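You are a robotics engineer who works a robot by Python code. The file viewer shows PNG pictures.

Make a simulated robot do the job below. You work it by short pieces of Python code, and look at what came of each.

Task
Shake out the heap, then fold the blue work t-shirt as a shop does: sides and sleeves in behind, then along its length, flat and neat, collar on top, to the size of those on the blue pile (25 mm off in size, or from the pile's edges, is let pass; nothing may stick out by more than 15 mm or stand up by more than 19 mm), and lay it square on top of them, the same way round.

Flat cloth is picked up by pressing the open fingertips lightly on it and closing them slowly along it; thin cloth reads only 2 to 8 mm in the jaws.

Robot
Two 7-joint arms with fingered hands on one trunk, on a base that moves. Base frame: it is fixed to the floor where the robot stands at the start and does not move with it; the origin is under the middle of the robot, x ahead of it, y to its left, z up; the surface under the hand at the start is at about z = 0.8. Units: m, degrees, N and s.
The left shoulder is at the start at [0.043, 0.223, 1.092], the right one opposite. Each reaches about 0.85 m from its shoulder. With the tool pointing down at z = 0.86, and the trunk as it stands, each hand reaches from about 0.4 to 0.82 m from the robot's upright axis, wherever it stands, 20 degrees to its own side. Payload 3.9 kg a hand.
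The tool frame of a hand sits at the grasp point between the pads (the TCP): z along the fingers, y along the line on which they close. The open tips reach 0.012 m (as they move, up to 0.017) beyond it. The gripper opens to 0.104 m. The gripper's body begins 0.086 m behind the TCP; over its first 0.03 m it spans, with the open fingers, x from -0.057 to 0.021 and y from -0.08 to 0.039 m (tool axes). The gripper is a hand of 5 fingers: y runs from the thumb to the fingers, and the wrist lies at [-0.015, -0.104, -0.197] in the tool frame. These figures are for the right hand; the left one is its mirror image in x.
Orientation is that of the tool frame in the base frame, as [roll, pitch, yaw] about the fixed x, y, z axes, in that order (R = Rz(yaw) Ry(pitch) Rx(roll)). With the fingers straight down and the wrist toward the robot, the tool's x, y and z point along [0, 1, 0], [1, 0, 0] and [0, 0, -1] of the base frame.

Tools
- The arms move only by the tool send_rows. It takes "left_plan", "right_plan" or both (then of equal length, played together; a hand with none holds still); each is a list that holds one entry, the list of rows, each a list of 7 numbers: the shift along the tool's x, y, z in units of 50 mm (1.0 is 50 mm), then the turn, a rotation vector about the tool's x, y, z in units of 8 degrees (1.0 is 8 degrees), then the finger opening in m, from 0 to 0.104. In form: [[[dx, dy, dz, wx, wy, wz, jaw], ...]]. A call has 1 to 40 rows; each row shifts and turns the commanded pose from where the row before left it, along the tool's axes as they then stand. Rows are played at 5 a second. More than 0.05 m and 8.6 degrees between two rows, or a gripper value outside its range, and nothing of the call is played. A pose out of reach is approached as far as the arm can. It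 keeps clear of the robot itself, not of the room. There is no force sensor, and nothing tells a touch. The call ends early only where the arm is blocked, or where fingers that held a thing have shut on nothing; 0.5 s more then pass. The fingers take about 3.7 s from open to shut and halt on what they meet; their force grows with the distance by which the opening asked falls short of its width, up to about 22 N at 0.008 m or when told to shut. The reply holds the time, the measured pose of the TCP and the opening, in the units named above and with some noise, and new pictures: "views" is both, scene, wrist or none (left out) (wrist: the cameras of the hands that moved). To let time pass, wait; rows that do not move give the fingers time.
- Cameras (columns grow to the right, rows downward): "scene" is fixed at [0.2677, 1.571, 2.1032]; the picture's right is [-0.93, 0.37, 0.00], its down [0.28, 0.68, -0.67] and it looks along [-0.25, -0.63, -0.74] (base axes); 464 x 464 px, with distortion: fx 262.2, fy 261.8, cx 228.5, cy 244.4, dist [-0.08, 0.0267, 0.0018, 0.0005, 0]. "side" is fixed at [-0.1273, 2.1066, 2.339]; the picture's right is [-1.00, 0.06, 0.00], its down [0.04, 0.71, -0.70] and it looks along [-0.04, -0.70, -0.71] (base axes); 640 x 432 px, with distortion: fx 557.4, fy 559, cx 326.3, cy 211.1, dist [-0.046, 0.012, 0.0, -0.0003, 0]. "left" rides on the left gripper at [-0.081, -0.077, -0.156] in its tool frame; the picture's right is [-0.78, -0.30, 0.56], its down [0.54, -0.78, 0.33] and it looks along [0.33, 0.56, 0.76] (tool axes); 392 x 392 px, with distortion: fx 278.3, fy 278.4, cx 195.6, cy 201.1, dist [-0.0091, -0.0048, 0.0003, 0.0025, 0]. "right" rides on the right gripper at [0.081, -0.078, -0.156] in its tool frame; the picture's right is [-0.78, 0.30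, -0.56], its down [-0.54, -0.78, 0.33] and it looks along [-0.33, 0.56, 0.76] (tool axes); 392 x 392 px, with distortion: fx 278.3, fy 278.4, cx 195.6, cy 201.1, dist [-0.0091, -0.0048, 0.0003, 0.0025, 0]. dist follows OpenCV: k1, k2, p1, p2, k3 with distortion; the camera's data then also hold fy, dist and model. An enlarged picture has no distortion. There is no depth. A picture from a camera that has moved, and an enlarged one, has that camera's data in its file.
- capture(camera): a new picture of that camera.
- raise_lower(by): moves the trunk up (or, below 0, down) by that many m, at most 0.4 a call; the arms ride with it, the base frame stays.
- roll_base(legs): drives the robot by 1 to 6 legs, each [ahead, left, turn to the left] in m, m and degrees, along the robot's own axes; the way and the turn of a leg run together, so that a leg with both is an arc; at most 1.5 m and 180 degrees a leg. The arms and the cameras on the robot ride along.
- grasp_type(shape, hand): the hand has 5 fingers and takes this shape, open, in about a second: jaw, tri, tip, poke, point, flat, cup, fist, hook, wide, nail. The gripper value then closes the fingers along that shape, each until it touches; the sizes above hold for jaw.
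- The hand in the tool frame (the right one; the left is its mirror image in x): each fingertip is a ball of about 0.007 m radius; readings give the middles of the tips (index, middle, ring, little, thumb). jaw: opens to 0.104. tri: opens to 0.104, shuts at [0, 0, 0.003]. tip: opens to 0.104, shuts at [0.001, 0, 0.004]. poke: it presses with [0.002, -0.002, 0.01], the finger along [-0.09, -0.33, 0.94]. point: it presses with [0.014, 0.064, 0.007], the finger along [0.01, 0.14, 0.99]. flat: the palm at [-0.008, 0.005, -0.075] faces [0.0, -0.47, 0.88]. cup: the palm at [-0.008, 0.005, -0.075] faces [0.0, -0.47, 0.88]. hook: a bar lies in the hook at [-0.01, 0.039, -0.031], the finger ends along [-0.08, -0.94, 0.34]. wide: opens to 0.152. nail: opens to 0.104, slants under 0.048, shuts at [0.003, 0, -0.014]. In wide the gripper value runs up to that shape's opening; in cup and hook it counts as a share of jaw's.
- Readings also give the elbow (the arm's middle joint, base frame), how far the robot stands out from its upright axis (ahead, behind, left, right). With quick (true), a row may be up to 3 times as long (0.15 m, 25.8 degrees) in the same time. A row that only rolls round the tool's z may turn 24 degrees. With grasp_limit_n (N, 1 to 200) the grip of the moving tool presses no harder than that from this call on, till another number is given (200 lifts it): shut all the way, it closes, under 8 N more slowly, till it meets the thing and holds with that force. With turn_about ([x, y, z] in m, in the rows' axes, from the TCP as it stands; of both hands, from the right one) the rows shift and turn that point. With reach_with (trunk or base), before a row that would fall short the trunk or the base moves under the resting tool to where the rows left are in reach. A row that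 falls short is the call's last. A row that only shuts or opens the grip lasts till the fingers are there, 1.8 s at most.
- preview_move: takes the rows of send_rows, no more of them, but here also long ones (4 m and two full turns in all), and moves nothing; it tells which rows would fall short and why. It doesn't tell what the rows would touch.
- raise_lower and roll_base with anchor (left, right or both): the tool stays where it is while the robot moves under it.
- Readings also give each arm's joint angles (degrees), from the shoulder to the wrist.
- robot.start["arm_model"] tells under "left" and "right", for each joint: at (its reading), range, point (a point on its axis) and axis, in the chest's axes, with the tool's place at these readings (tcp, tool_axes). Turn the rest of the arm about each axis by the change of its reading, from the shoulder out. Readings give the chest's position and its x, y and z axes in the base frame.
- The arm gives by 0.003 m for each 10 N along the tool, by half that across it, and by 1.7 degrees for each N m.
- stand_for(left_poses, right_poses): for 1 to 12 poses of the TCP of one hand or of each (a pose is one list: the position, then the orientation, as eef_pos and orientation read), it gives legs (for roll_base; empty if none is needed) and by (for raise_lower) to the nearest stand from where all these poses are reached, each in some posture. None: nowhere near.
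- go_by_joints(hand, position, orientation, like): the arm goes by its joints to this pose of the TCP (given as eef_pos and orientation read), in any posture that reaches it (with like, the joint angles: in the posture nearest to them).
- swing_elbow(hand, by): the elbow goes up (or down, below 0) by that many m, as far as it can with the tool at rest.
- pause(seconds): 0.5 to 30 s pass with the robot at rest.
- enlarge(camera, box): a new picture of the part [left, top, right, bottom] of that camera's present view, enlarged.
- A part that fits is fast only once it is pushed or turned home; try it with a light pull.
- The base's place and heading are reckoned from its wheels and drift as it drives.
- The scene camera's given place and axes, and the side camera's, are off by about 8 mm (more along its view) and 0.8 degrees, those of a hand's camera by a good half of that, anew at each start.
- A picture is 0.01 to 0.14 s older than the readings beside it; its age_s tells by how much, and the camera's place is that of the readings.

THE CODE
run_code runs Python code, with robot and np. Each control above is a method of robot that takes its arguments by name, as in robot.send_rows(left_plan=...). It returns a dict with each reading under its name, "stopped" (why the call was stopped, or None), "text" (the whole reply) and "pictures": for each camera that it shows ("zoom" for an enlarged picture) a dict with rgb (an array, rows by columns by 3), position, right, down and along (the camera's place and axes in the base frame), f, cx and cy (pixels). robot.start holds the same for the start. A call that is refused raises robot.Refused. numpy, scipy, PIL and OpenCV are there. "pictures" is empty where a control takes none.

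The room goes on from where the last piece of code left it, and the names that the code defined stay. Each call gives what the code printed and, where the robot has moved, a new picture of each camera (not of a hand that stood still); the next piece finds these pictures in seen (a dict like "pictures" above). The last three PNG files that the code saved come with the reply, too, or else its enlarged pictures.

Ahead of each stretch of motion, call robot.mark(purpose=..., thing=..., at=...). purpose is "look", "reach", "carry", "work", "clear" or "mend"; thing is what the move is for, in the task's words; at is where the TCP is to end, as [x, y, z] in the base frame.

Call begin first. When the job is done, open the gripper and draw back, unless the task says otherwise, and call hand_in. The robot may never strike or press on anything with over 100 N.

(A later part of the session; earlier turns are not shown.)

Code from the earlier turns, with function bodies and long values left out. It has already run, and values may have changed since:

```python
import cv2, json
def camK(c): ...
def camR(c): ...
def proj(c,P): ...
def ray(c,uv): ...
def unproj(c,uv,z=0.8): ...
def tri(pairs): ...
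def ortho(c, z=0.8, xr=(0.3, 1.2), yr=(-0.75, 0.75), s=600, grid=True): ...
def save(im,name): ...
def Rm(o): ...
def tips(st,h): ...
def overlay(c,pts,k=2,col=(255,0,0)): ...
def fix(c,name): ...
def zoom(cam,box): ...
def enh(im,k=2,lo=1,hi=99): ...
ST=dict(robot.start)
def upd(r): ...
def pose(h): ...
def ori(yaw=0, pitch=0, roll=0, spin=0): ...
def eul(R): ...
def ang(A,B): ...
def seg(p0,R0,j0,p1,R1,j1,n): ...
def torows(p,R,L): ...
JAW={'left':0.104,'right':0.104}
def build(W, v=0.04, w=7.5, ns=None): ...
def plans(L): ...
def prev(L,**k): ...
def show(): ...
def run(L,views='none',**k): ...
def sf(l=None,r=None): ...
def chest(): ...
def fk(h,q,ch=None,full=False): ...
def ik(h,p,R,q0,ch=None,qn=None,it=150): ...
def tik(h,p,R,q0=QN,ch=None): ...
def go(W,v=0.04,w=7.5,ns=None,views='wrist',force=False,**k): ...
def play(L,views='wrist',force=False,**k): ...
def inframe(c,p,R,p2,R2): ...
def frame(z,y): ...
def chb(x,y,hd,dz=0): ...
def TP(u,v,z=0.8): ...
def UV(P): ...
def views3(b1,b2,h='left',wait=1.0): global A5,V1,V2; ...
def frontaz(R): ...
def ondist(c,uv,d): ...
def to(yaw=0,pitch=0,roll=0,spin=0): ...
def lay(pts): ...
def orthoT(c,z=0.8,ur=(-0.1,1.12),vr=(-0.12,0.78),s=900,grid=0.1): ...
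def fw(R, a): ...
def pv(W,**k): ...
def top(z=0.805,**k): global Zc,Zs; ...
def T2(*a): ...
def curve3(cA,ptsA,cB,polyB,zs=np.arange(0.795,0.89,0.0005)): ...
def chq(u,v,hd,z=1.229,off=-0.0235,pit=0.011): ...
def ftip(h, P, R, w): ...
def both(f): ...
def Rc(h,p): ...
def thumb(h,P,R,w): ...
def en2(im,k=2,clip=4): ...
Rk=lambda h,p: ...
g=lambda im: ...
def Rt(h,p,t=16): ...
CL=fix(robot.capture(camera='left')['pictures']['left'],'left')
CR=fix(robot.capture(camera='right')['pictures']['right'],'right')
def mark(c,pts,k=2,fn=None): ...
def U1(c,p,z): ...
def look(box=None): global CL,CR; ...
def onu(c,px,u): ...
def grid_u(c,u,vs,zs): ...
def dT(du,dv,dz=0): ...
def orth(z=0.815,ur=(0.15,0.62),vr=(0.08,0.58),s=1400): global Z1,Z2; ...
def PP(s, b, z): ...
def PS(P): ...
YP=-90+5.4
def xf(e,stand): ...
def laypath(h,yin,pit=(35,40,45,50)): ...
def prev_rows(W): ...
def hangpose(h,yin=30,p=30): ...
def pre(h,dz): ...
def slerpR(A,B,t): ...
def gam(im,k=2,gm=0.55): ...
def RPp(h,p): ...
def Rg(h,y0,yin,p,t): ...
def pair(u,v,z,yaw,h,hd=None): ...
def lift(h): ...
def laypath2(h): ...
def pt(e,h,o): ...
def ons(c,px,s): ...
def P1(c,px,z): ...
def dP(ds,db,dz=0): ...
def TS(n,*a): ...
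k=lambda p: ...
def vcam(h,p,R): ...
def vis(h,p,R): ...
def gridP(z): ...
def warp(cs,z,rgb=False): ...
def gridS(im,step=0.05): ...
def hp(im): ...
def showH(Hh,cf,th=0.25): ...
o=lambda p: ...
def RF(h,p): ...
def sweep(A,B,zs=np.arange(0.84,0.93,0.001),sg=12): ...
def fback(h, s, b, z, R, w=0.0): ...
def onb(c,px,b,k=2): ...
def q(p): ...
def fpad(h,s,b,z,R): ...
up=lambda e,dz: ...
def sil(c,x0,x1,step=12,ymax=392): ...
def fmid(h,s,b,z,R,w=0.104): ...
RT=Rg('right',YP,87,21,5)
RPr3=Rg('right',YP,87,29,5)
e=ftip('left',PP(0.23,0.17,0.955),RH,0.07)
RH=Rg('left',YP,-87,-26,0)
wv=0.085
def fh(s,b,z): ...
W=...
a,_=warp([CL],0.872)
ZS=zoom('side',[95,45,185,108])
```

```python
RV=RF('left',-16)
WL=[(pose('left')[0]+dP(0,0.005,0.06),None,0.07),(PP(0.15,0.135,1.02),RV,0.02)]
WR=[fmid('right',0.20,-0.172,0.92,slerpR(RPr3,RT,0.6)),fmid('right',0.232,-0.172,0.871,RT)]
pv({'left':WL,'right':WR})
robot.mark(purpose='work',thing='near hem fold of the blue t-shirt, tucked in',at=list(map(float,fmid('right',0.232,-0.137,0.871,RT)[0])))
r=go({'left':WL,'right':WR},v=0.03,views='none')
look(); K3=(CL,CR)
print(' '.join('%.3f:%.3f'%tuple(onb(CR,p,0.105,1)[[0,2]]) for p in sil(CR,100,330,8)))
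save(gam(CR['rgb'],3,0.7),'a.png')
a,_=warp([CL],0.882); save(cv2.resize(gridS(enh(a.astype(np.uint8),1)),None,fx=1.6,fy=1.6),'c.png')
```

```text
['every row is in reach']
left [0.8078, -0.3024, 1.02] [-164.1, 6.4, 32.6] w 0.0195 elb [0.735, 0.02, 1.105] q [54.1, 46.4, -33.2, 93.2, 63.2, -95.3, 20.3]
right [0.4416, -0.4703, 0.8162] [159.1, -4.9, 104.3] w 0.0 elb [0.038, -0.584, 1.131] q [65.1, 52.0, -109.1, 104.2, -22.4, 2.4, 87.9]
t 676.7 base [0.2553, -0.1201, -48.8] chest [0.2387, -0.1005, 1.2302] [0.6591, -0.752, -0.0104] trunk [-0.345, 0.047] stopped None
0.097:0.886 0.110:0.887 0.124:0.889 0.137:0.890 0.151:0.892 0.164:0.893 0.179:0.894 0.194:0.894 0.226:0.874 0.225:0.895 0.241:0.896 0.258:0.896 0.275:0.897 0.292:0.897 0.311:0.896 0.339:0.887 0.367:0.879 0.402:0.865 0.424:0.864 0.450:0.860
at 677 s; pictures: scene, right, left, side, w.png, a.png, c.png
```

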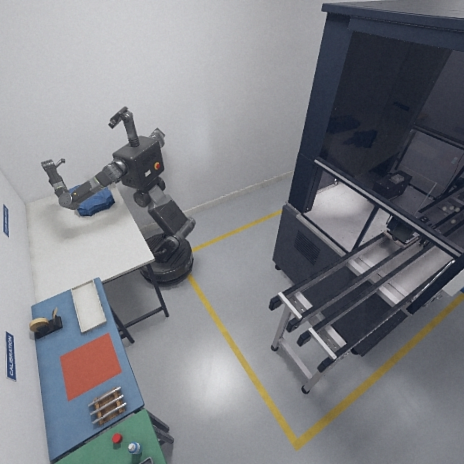

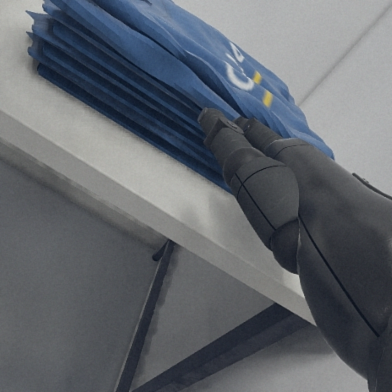

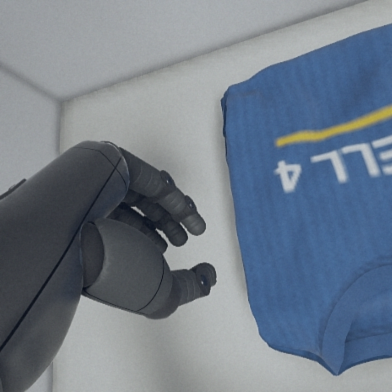

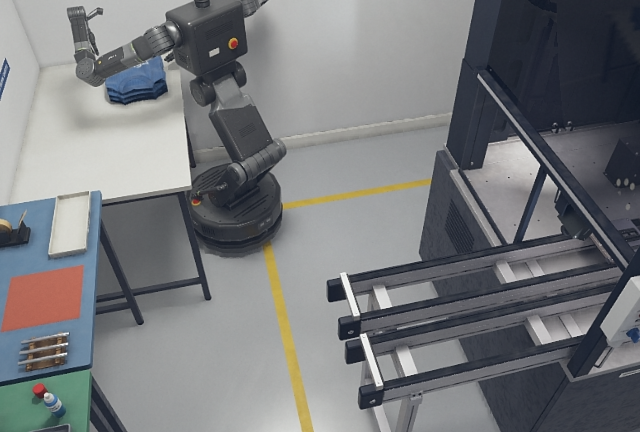

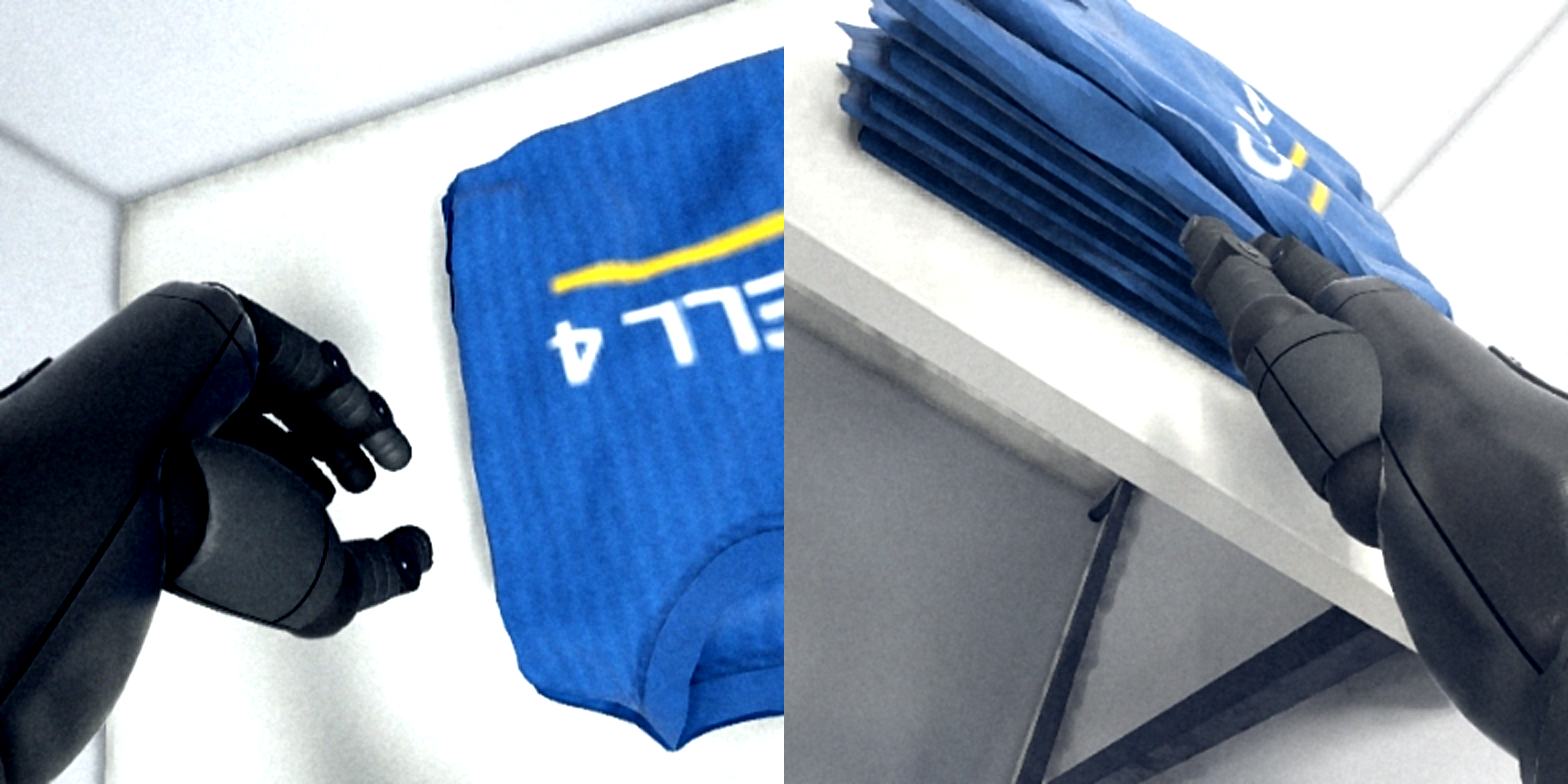

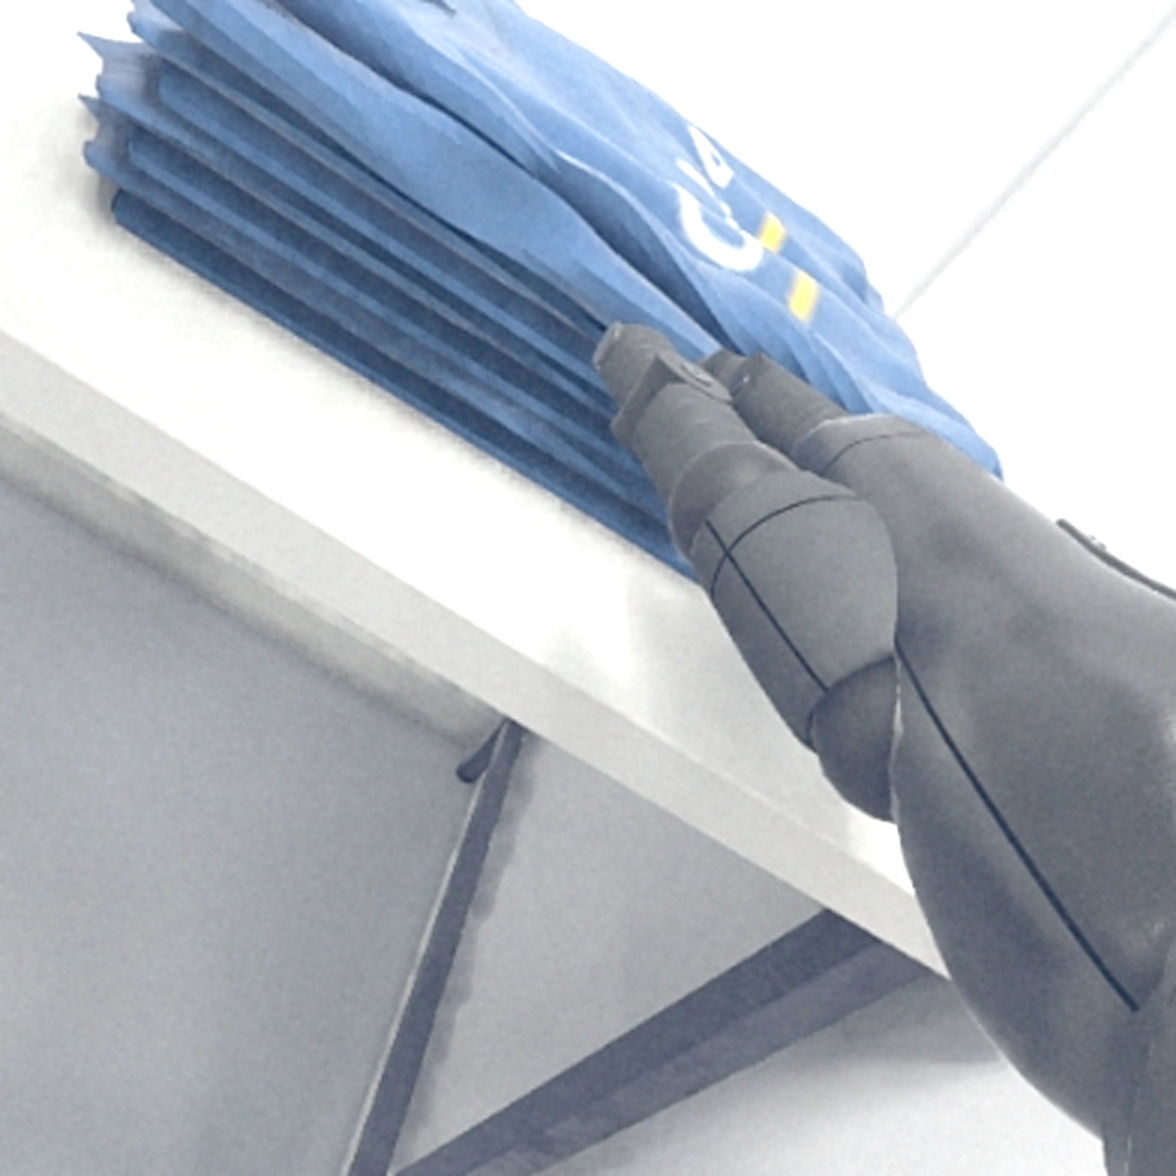

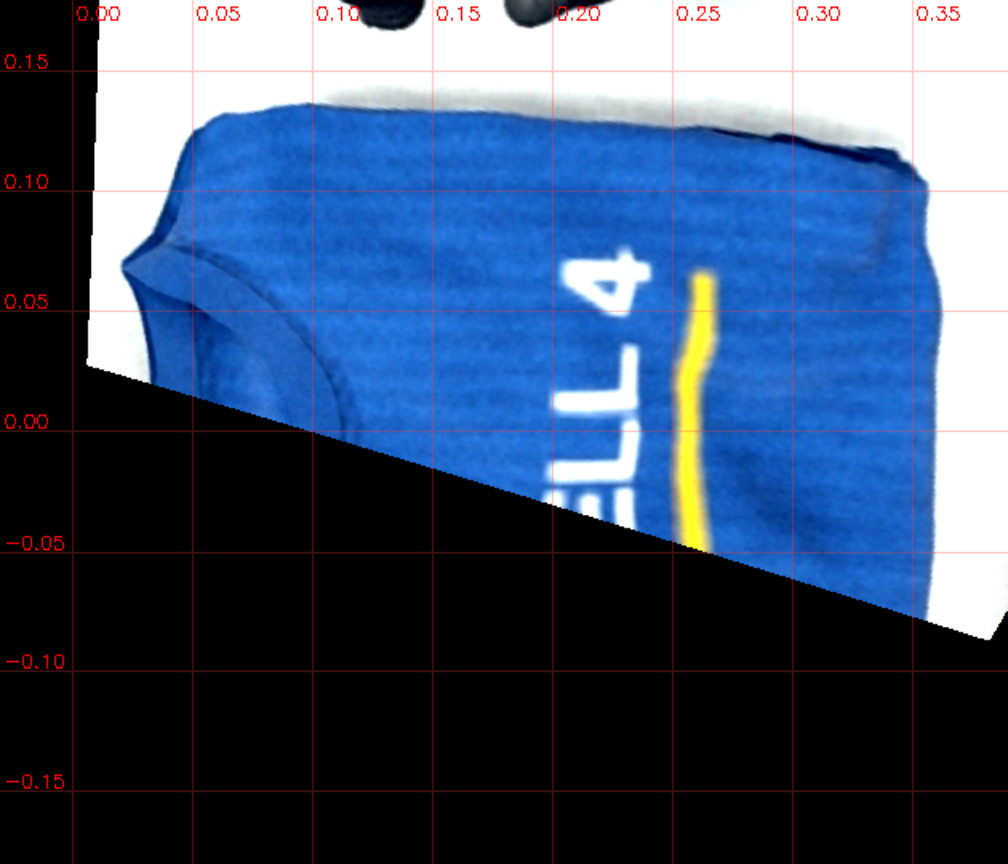

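```python
f=lambda s,b,z:fmid('right',s,b,z,RT)
W=[f(0.232,-0.165,0.869),f(0.232,-0.137,0.869),f(0.232,-0.137,0.869),f(0.232,-0.172,0.871),f(0.102,-0.170,0.870),f(0.102,-0.139,0.870),f(0.102,-0.139,0.870),f(0.102,-0.175,0.873)]
r=go({'right':W},v=[0.01,0.005,0.01,0.012,0.035,0.005,0.01,0.012],views='none')
look(); save(gam(CR['rgb'],3,0.7),'a.png')
ZS=zoom('side',[95,45,185,108]); save(gam(ZS['rgb'],2,0.8),'b.png')
```

```text
left [0.8075, -0.3021, 1.0202] [-164.1, 6.5, 32.7] w 0.0195 elb [0.735, 0.02, 1.105] q [54.1, 46.4, -33.2, 93.2, 63.2, -95.3, 20.3]
right [0.4037, -0.3456, 0.8186] [158.6, -4.7, 104.3] w 0.0 elb [0.032, -0.574, 1.106] q [58.2, 51.2, -114.6, 123.3, -26.2, -20.7, 83.6]
t 682.6 base [0.2553, -0.1201, -48.8] chest [0.2385, -0.1001, 1.2303] [0.6591, -0.752, -0.01] trunk [-0.345, 0.047] stopped None
at 683 s; pictures: scene, right, side, w.png, a.png, b.png
```

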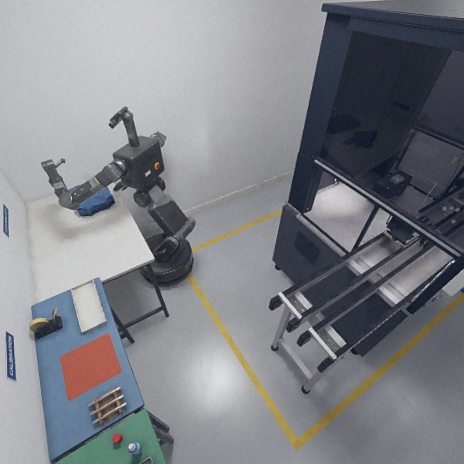

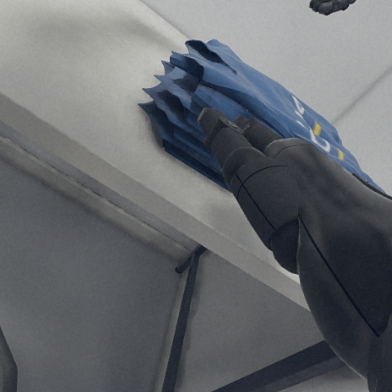

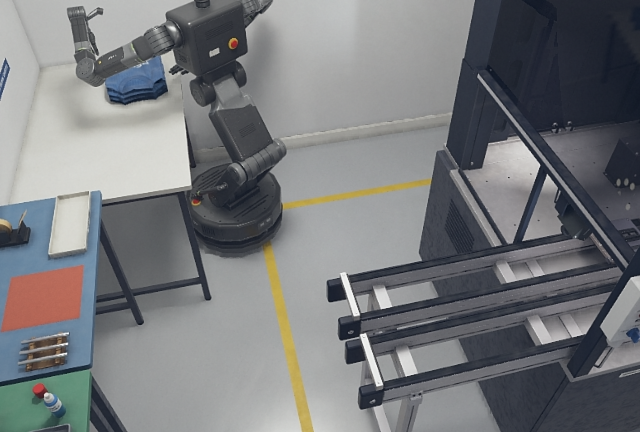

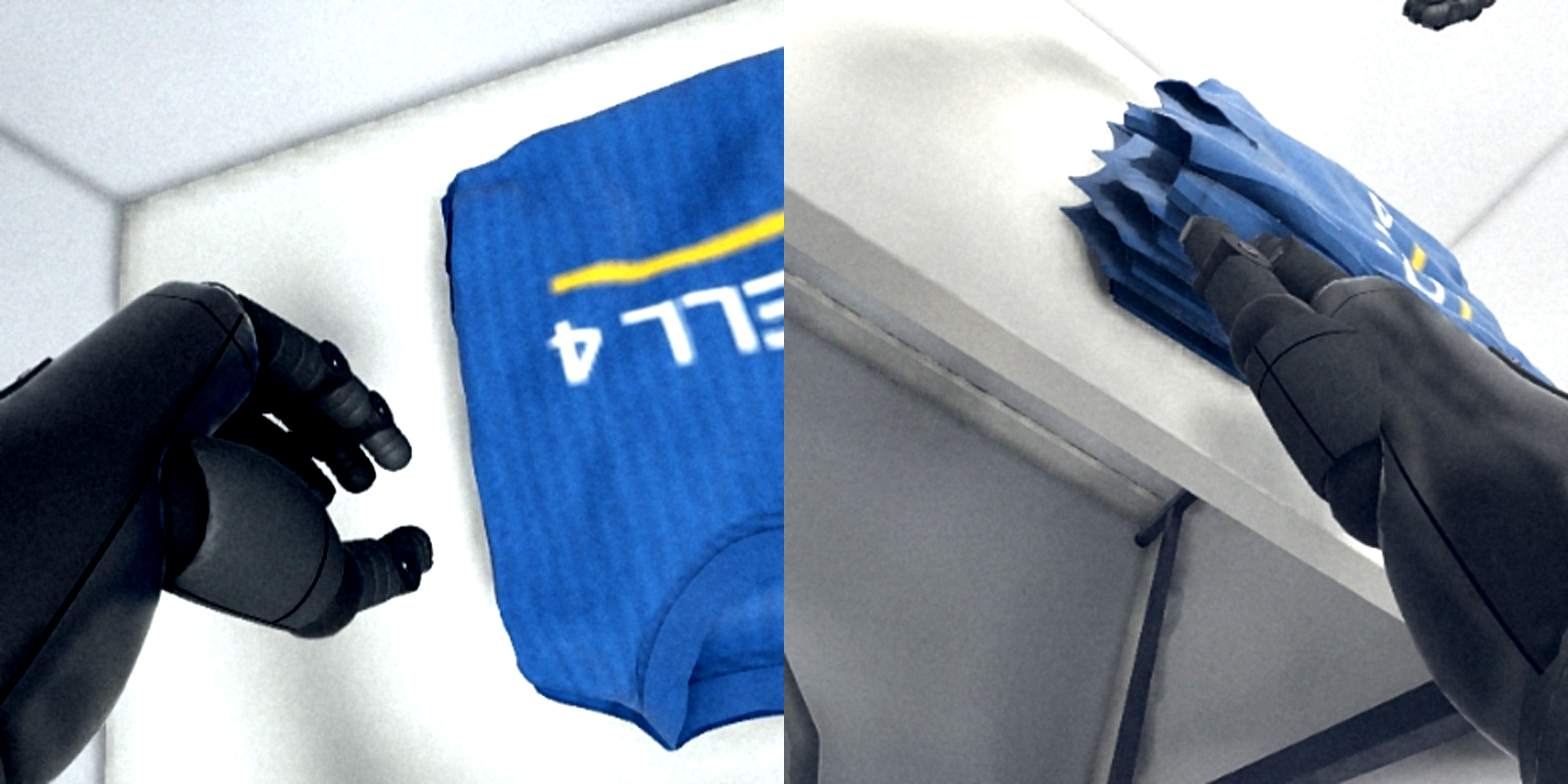

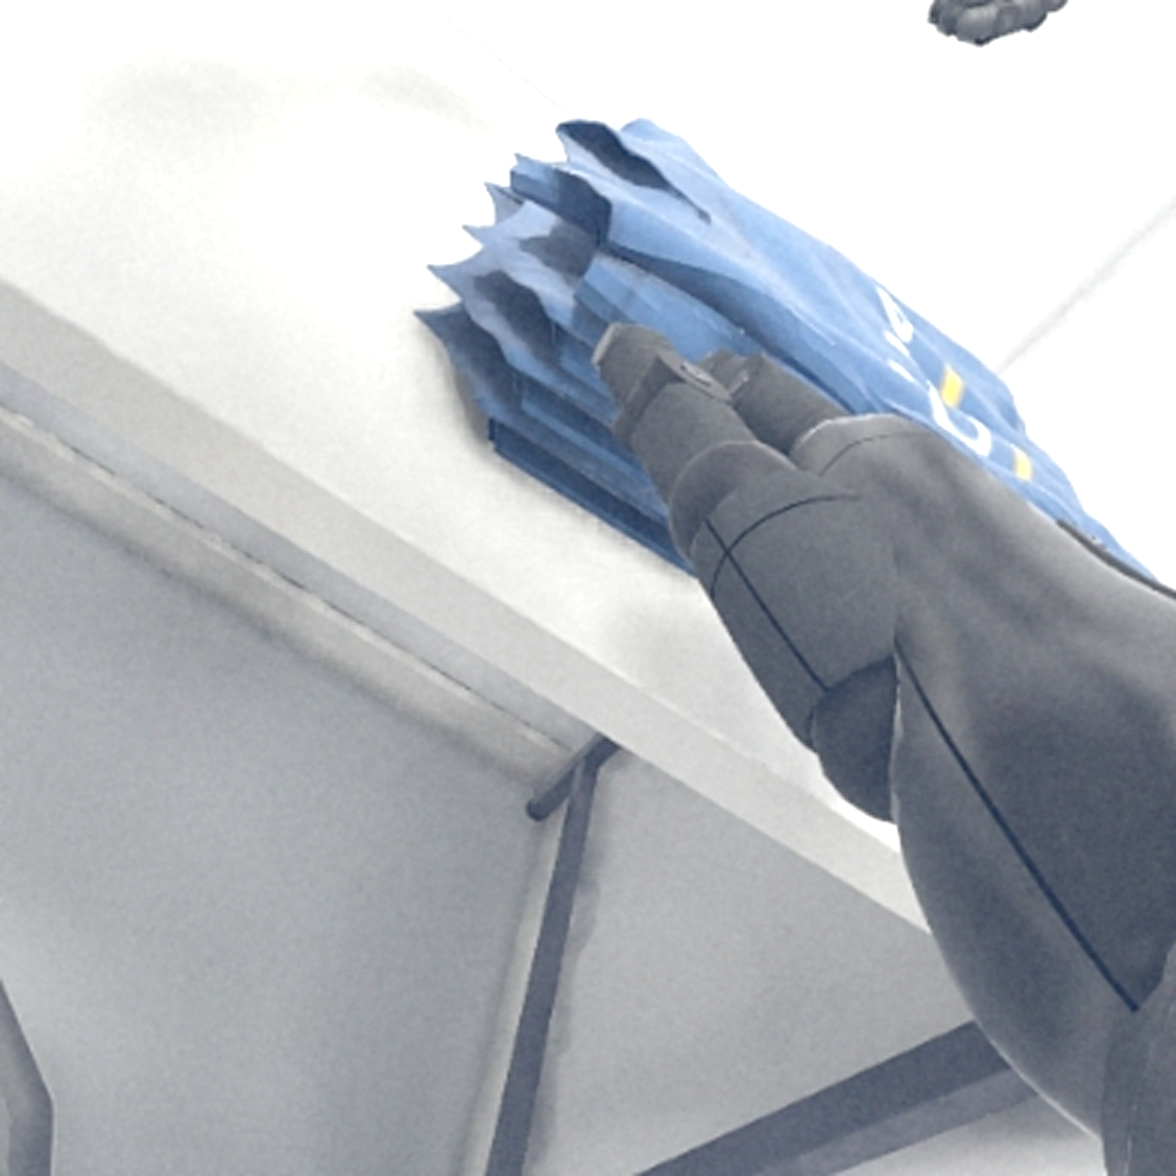

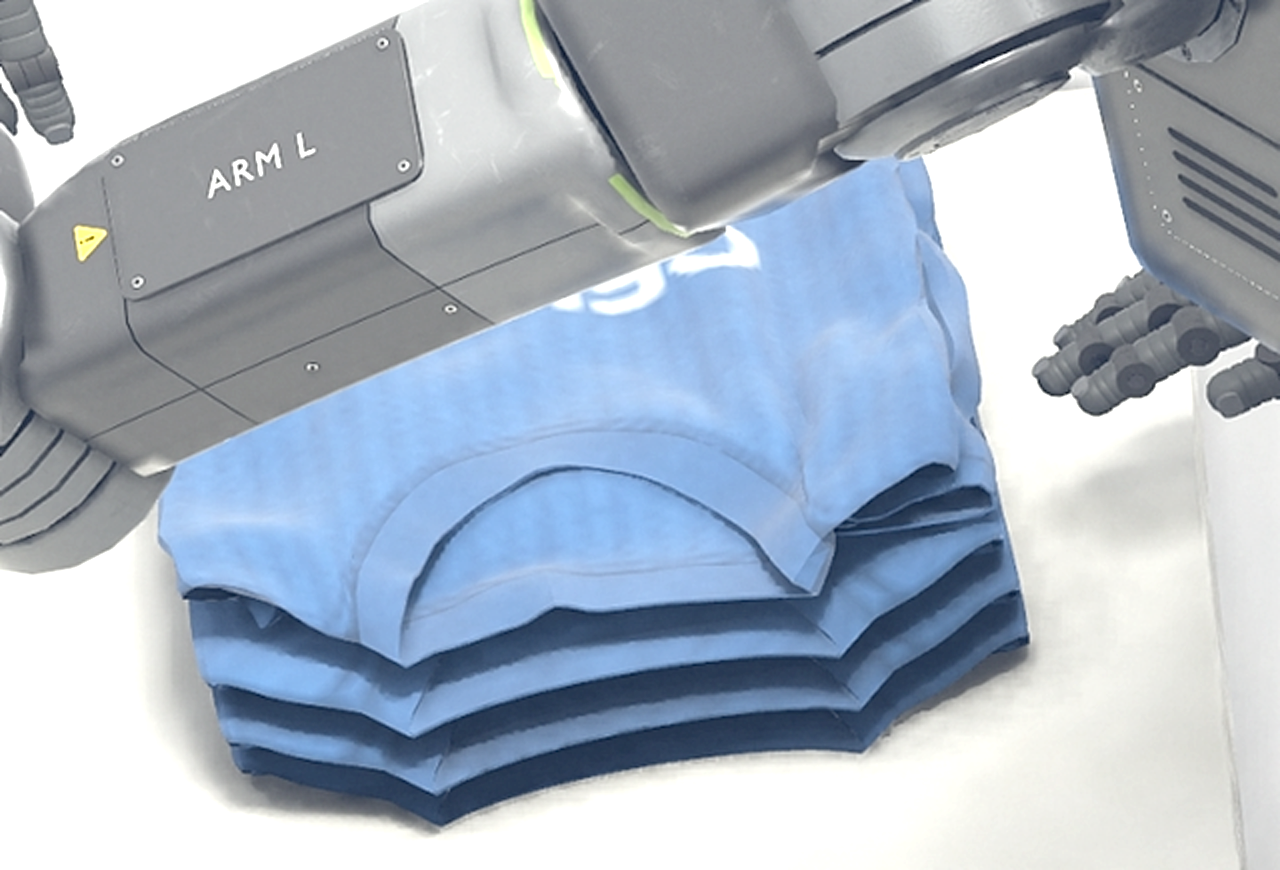

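```python
g=lambda s,b,z:fmid('right',s,b,z,RPr3)
W=[fmid('right',0.10,-0.170,0.915,slerpR(RT,RPr3,0.5)),g(0.095,-0.100,0.920),g(0.095,-0.100,0.896),g(0.095,-0.107,0.890),g(0.095,-0.107,0.885),g(0.095,-0.107,0.885),g(0.095,-0.107,0.918)]
robot.mark(purpose='work',thing='near edge of the blue t-shirt, smoothed flat',at=list(map(float,W[4][0])))
r=go({'right':W},v=[0.02,0.025,0.008,0.003,0.003,0.01,0.01],ns=[0,0,0,0,0,2,0],views='none')
look(); save(gam(CR['rgb'],3,0.7),'a.png')
ZS=zoom('side',[95,45,185,108]); save(gam(ZS['rgb'],2,0.8),'b.png')
```

```text
left [0.808, -0.3021, 1.02] [-164.1, 6.5, 32.7] w 0.0195 elb [0.735, 0.02, 1.105] q [54.2, 46.4, -33.2, 93.2, 63.2, -95.4, 20.3]
right [0.4763, -0.3201, 0.8499] [151.3, -4.2, 104.9] w 0.0 elb [0.083, -0.57, 1.082] q [57.0, 41.6, -108.6, 120.4, -26.9, -24.2, 86.2]
t 686.9 base [0.2553, -0.1201, -48.8] chest [0.2391, -0.1001, 1.2296] [0.6591, -0.752, -0.0105] trunk [-0.345, 0.047] stopped None
at 687 s; pictures: scene, right, side, w.png, a.png, b.png
```

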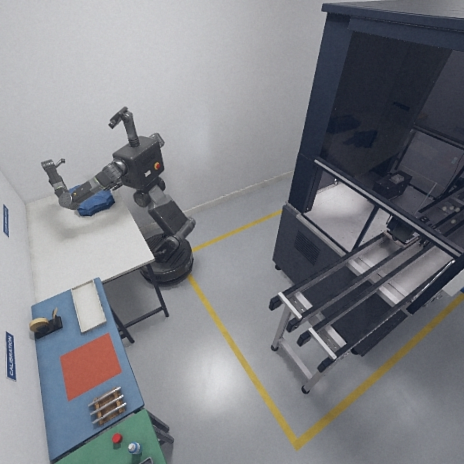

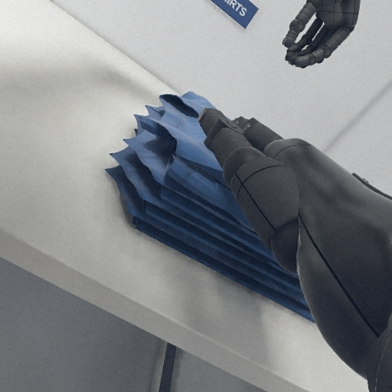

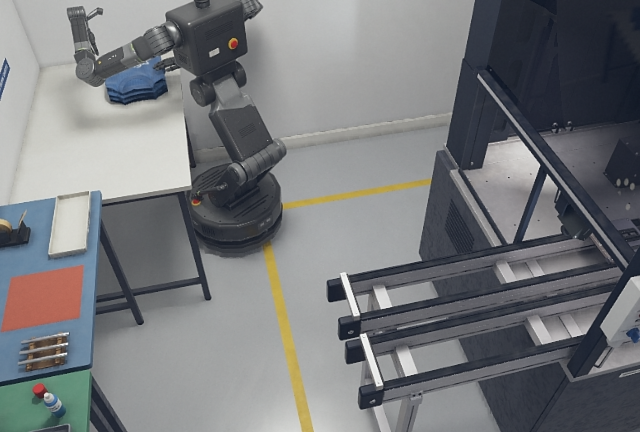

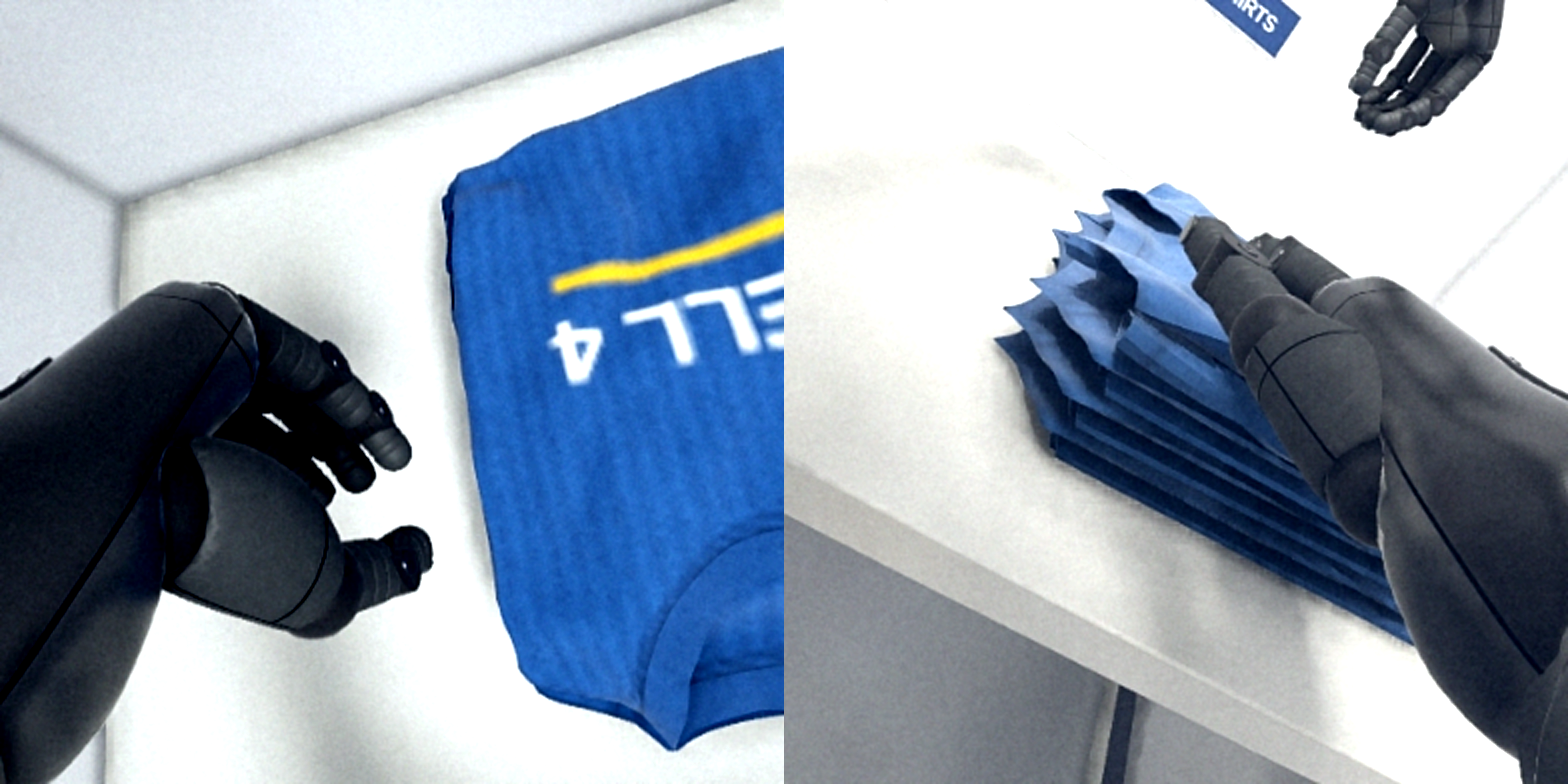

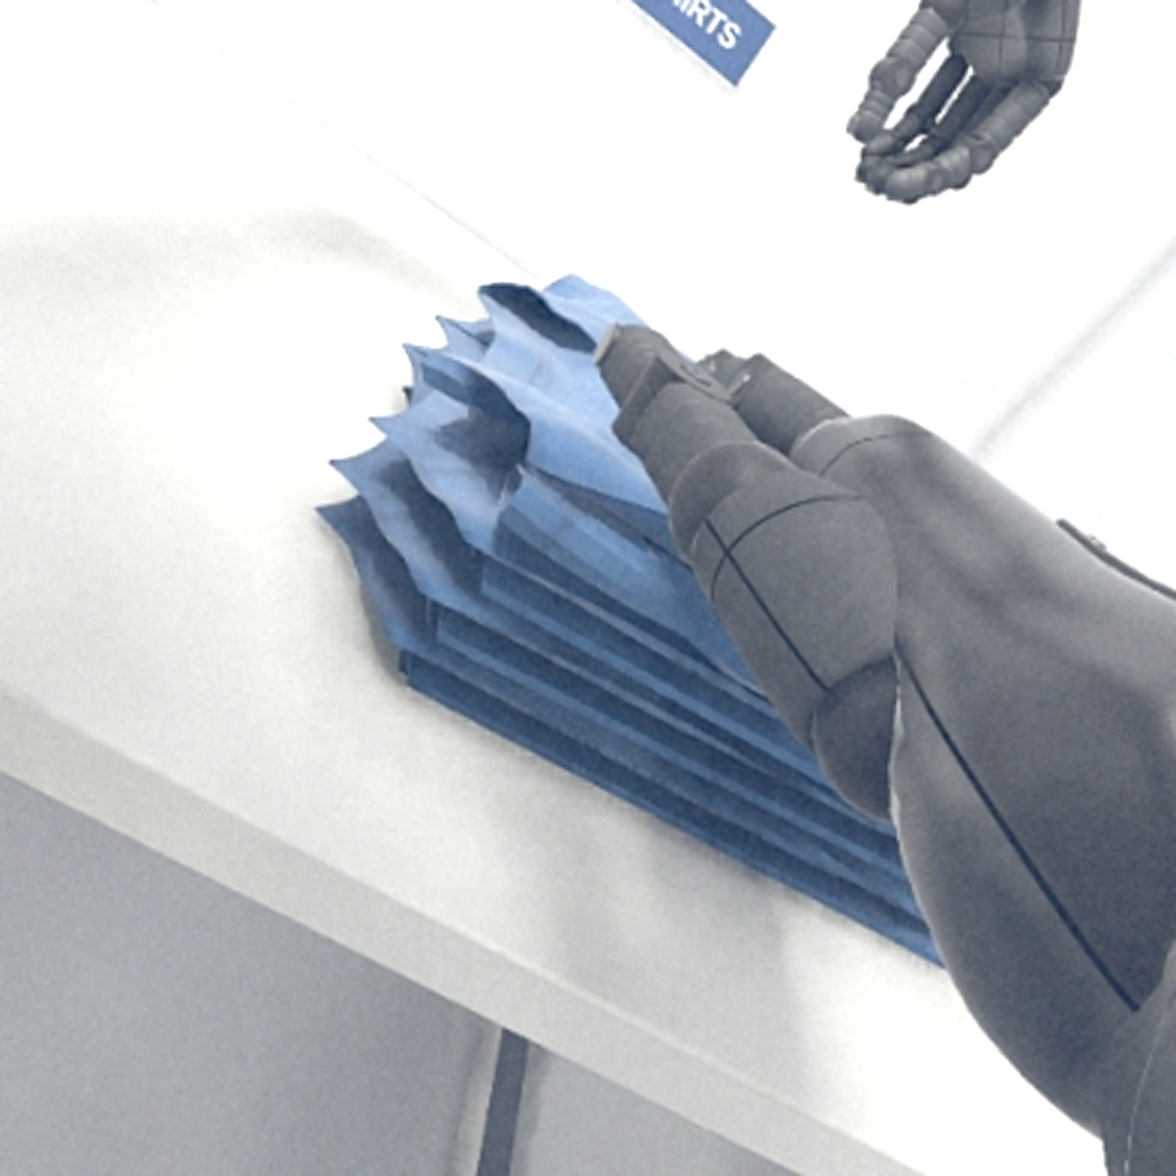

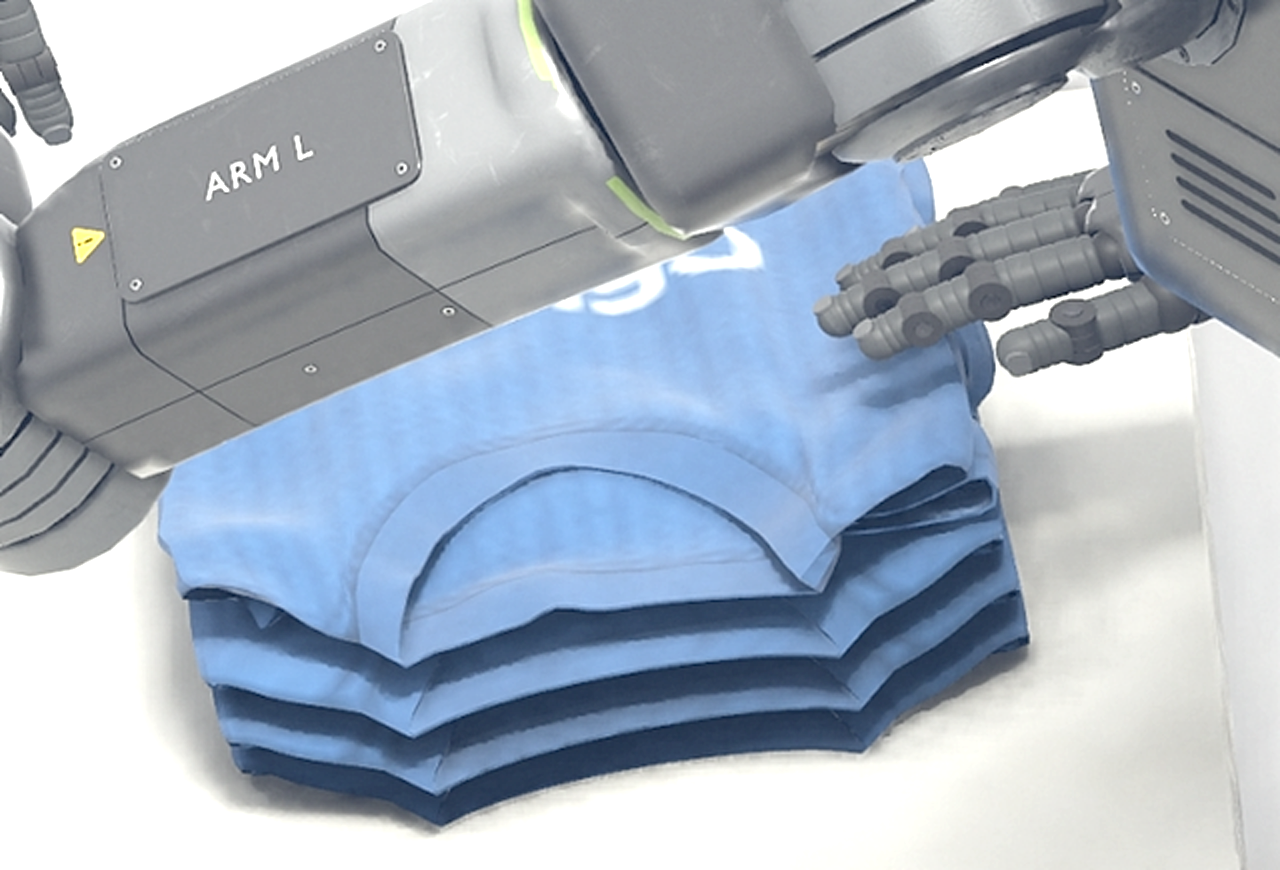

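```python
W=[g(0.225,-0.055,0.922),g(0.225,-0.055,0.895),g(0.225,-0.061,0.888),g(0.225,-0.061,0.882),g(0.225,-0.061,0.882),g(0.225,-0.061,0.915),g(0.27,-0.12,0.96)]
robot.mark(purpose='work',thing='chest of the blue t-shirt, smoothed flat',at=list(map(float,W[3][0])))
r=go({'right':W},v=[0.035,0.008,0.003,0.003,0.01,0.01,0.03],ns=[0,0,0,0,2,0,0],views='none')
look(); K4=(CL,CR); save(gam(CR['rgb'],3,0.7),'a.png')
ZS=zoom('side',[95,45,185,108]); save(gam(ZS['rgb'],2,0.8),'b.png')
```

```text
left [0.8075, -0.3023, 1.0201] [-164.1, 6.4, 32.6] w 0.0195 elb [0.735, 0.02, 1.106] q [54.0, 46.5, -33.2, 93.2, 63.1, -95.2, 20.3]
right [0.5102, -0.4923, 0.8927] [150.7, -4.4, 105.0] w 0.0 elb [0.061, -0.591, 1.142] q [68.6, 48.7, -101.5, 101.0, -20.7, 6.7, 91.4]
t 692.0 base [0.2553, -0.1201, -48.8] chest [0.2386, -0.1006, 1.2312] [0.6592, -0.7519, -0.0101] trunk [-0.345, 0.047] stopped None
at 692 s; pictures: scene, right, side, w.png, a.png, b.png
```

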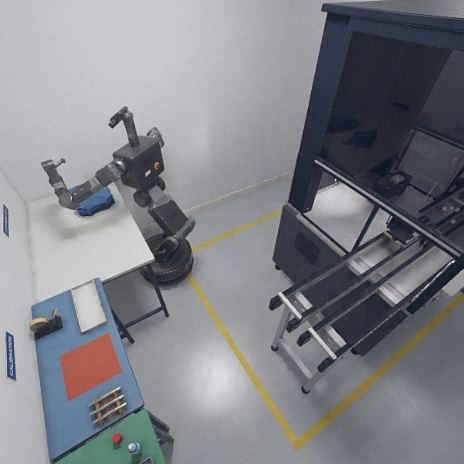

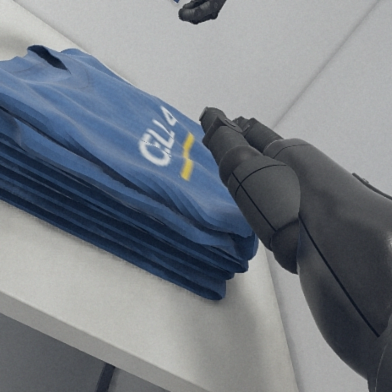

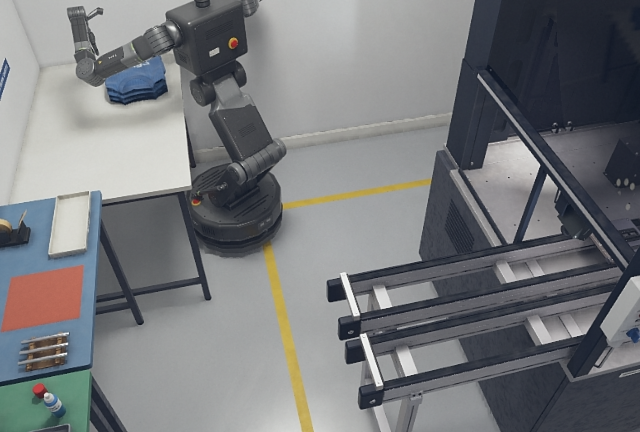

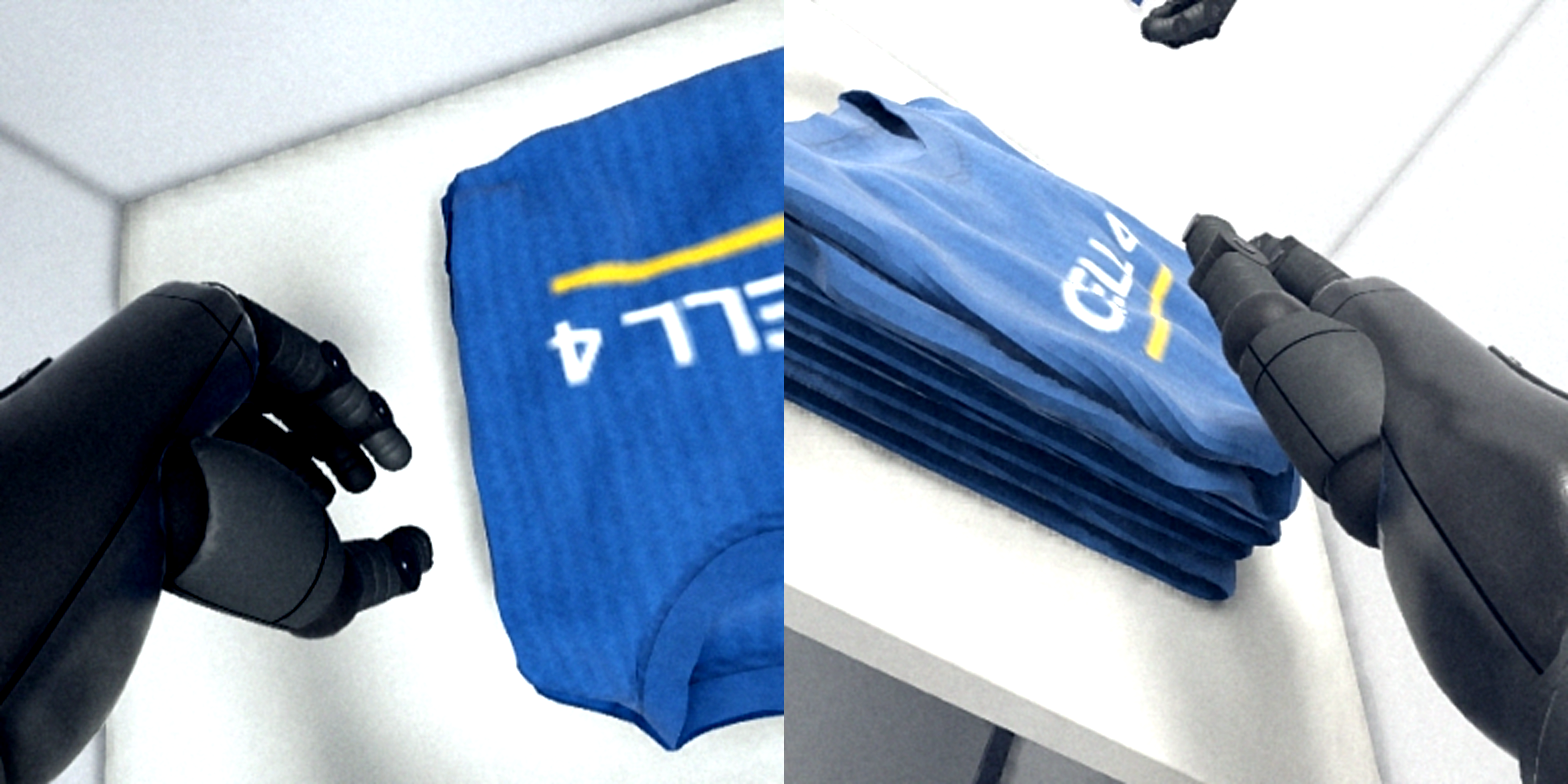

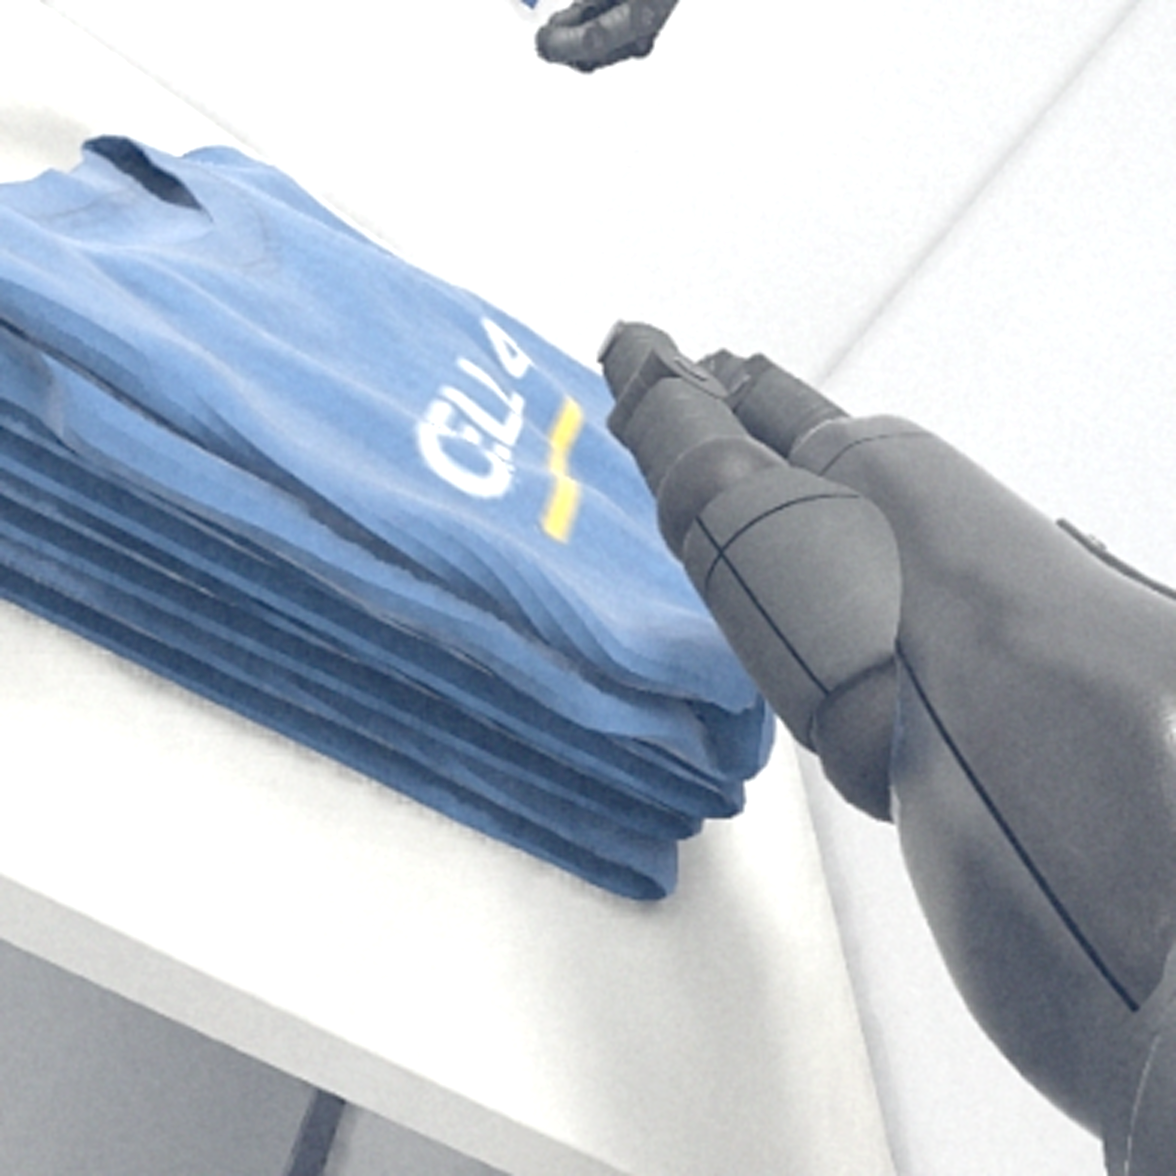

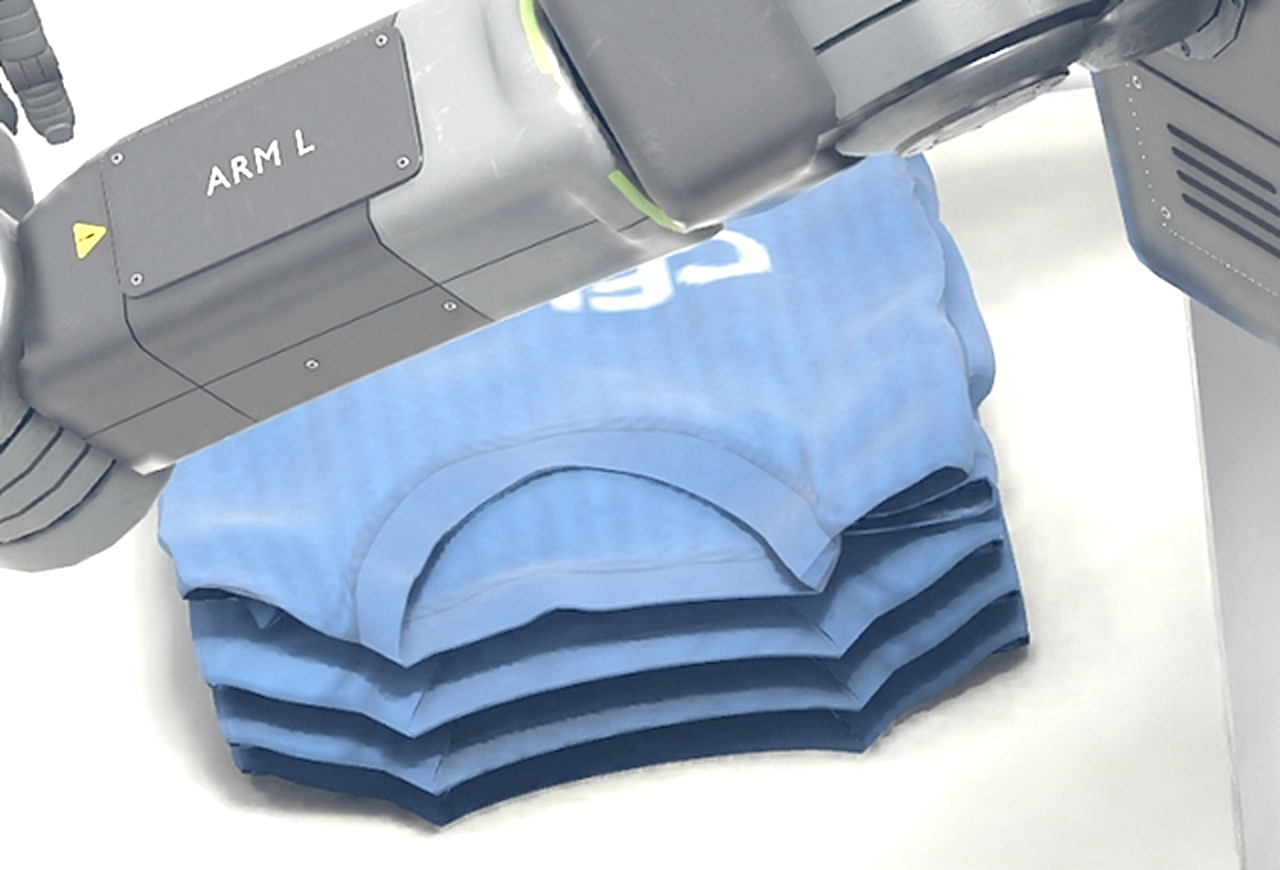

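```python
RV2=Rg('left',YP,-15,-16,18)
for b in(0.075,0.02):
    c=vcam('left',PP(0.14,b,1.05),RV2); print(PS(c['position']).round(3),proj(c,[PP(0,0.13,0.87),PP(0.36,0.13,0.87),PP(0.03,-0.15,0.87),PP(0.36,-0.15,0.87)]).round(0).tolist())
pv({'left':[(PP(0.14,0.075,1.05),RV2,0.02),(PP(0.14,0.02,1.05),RV2,0.02)]})
```

```text
[[0.121 0.039 1.237]] [[194.0, 388.0], [167.0, 122.0], [446.0, 340.0], [361.0, 81.0]]
[[ 0.121 -0.016  1.237]] [[150.0, 391.0], [133.0, 130.0], [391.0, 345.0], [319.0, 89.0]]
['every row is in reach']
at 692 s; pictures: scene, side
```

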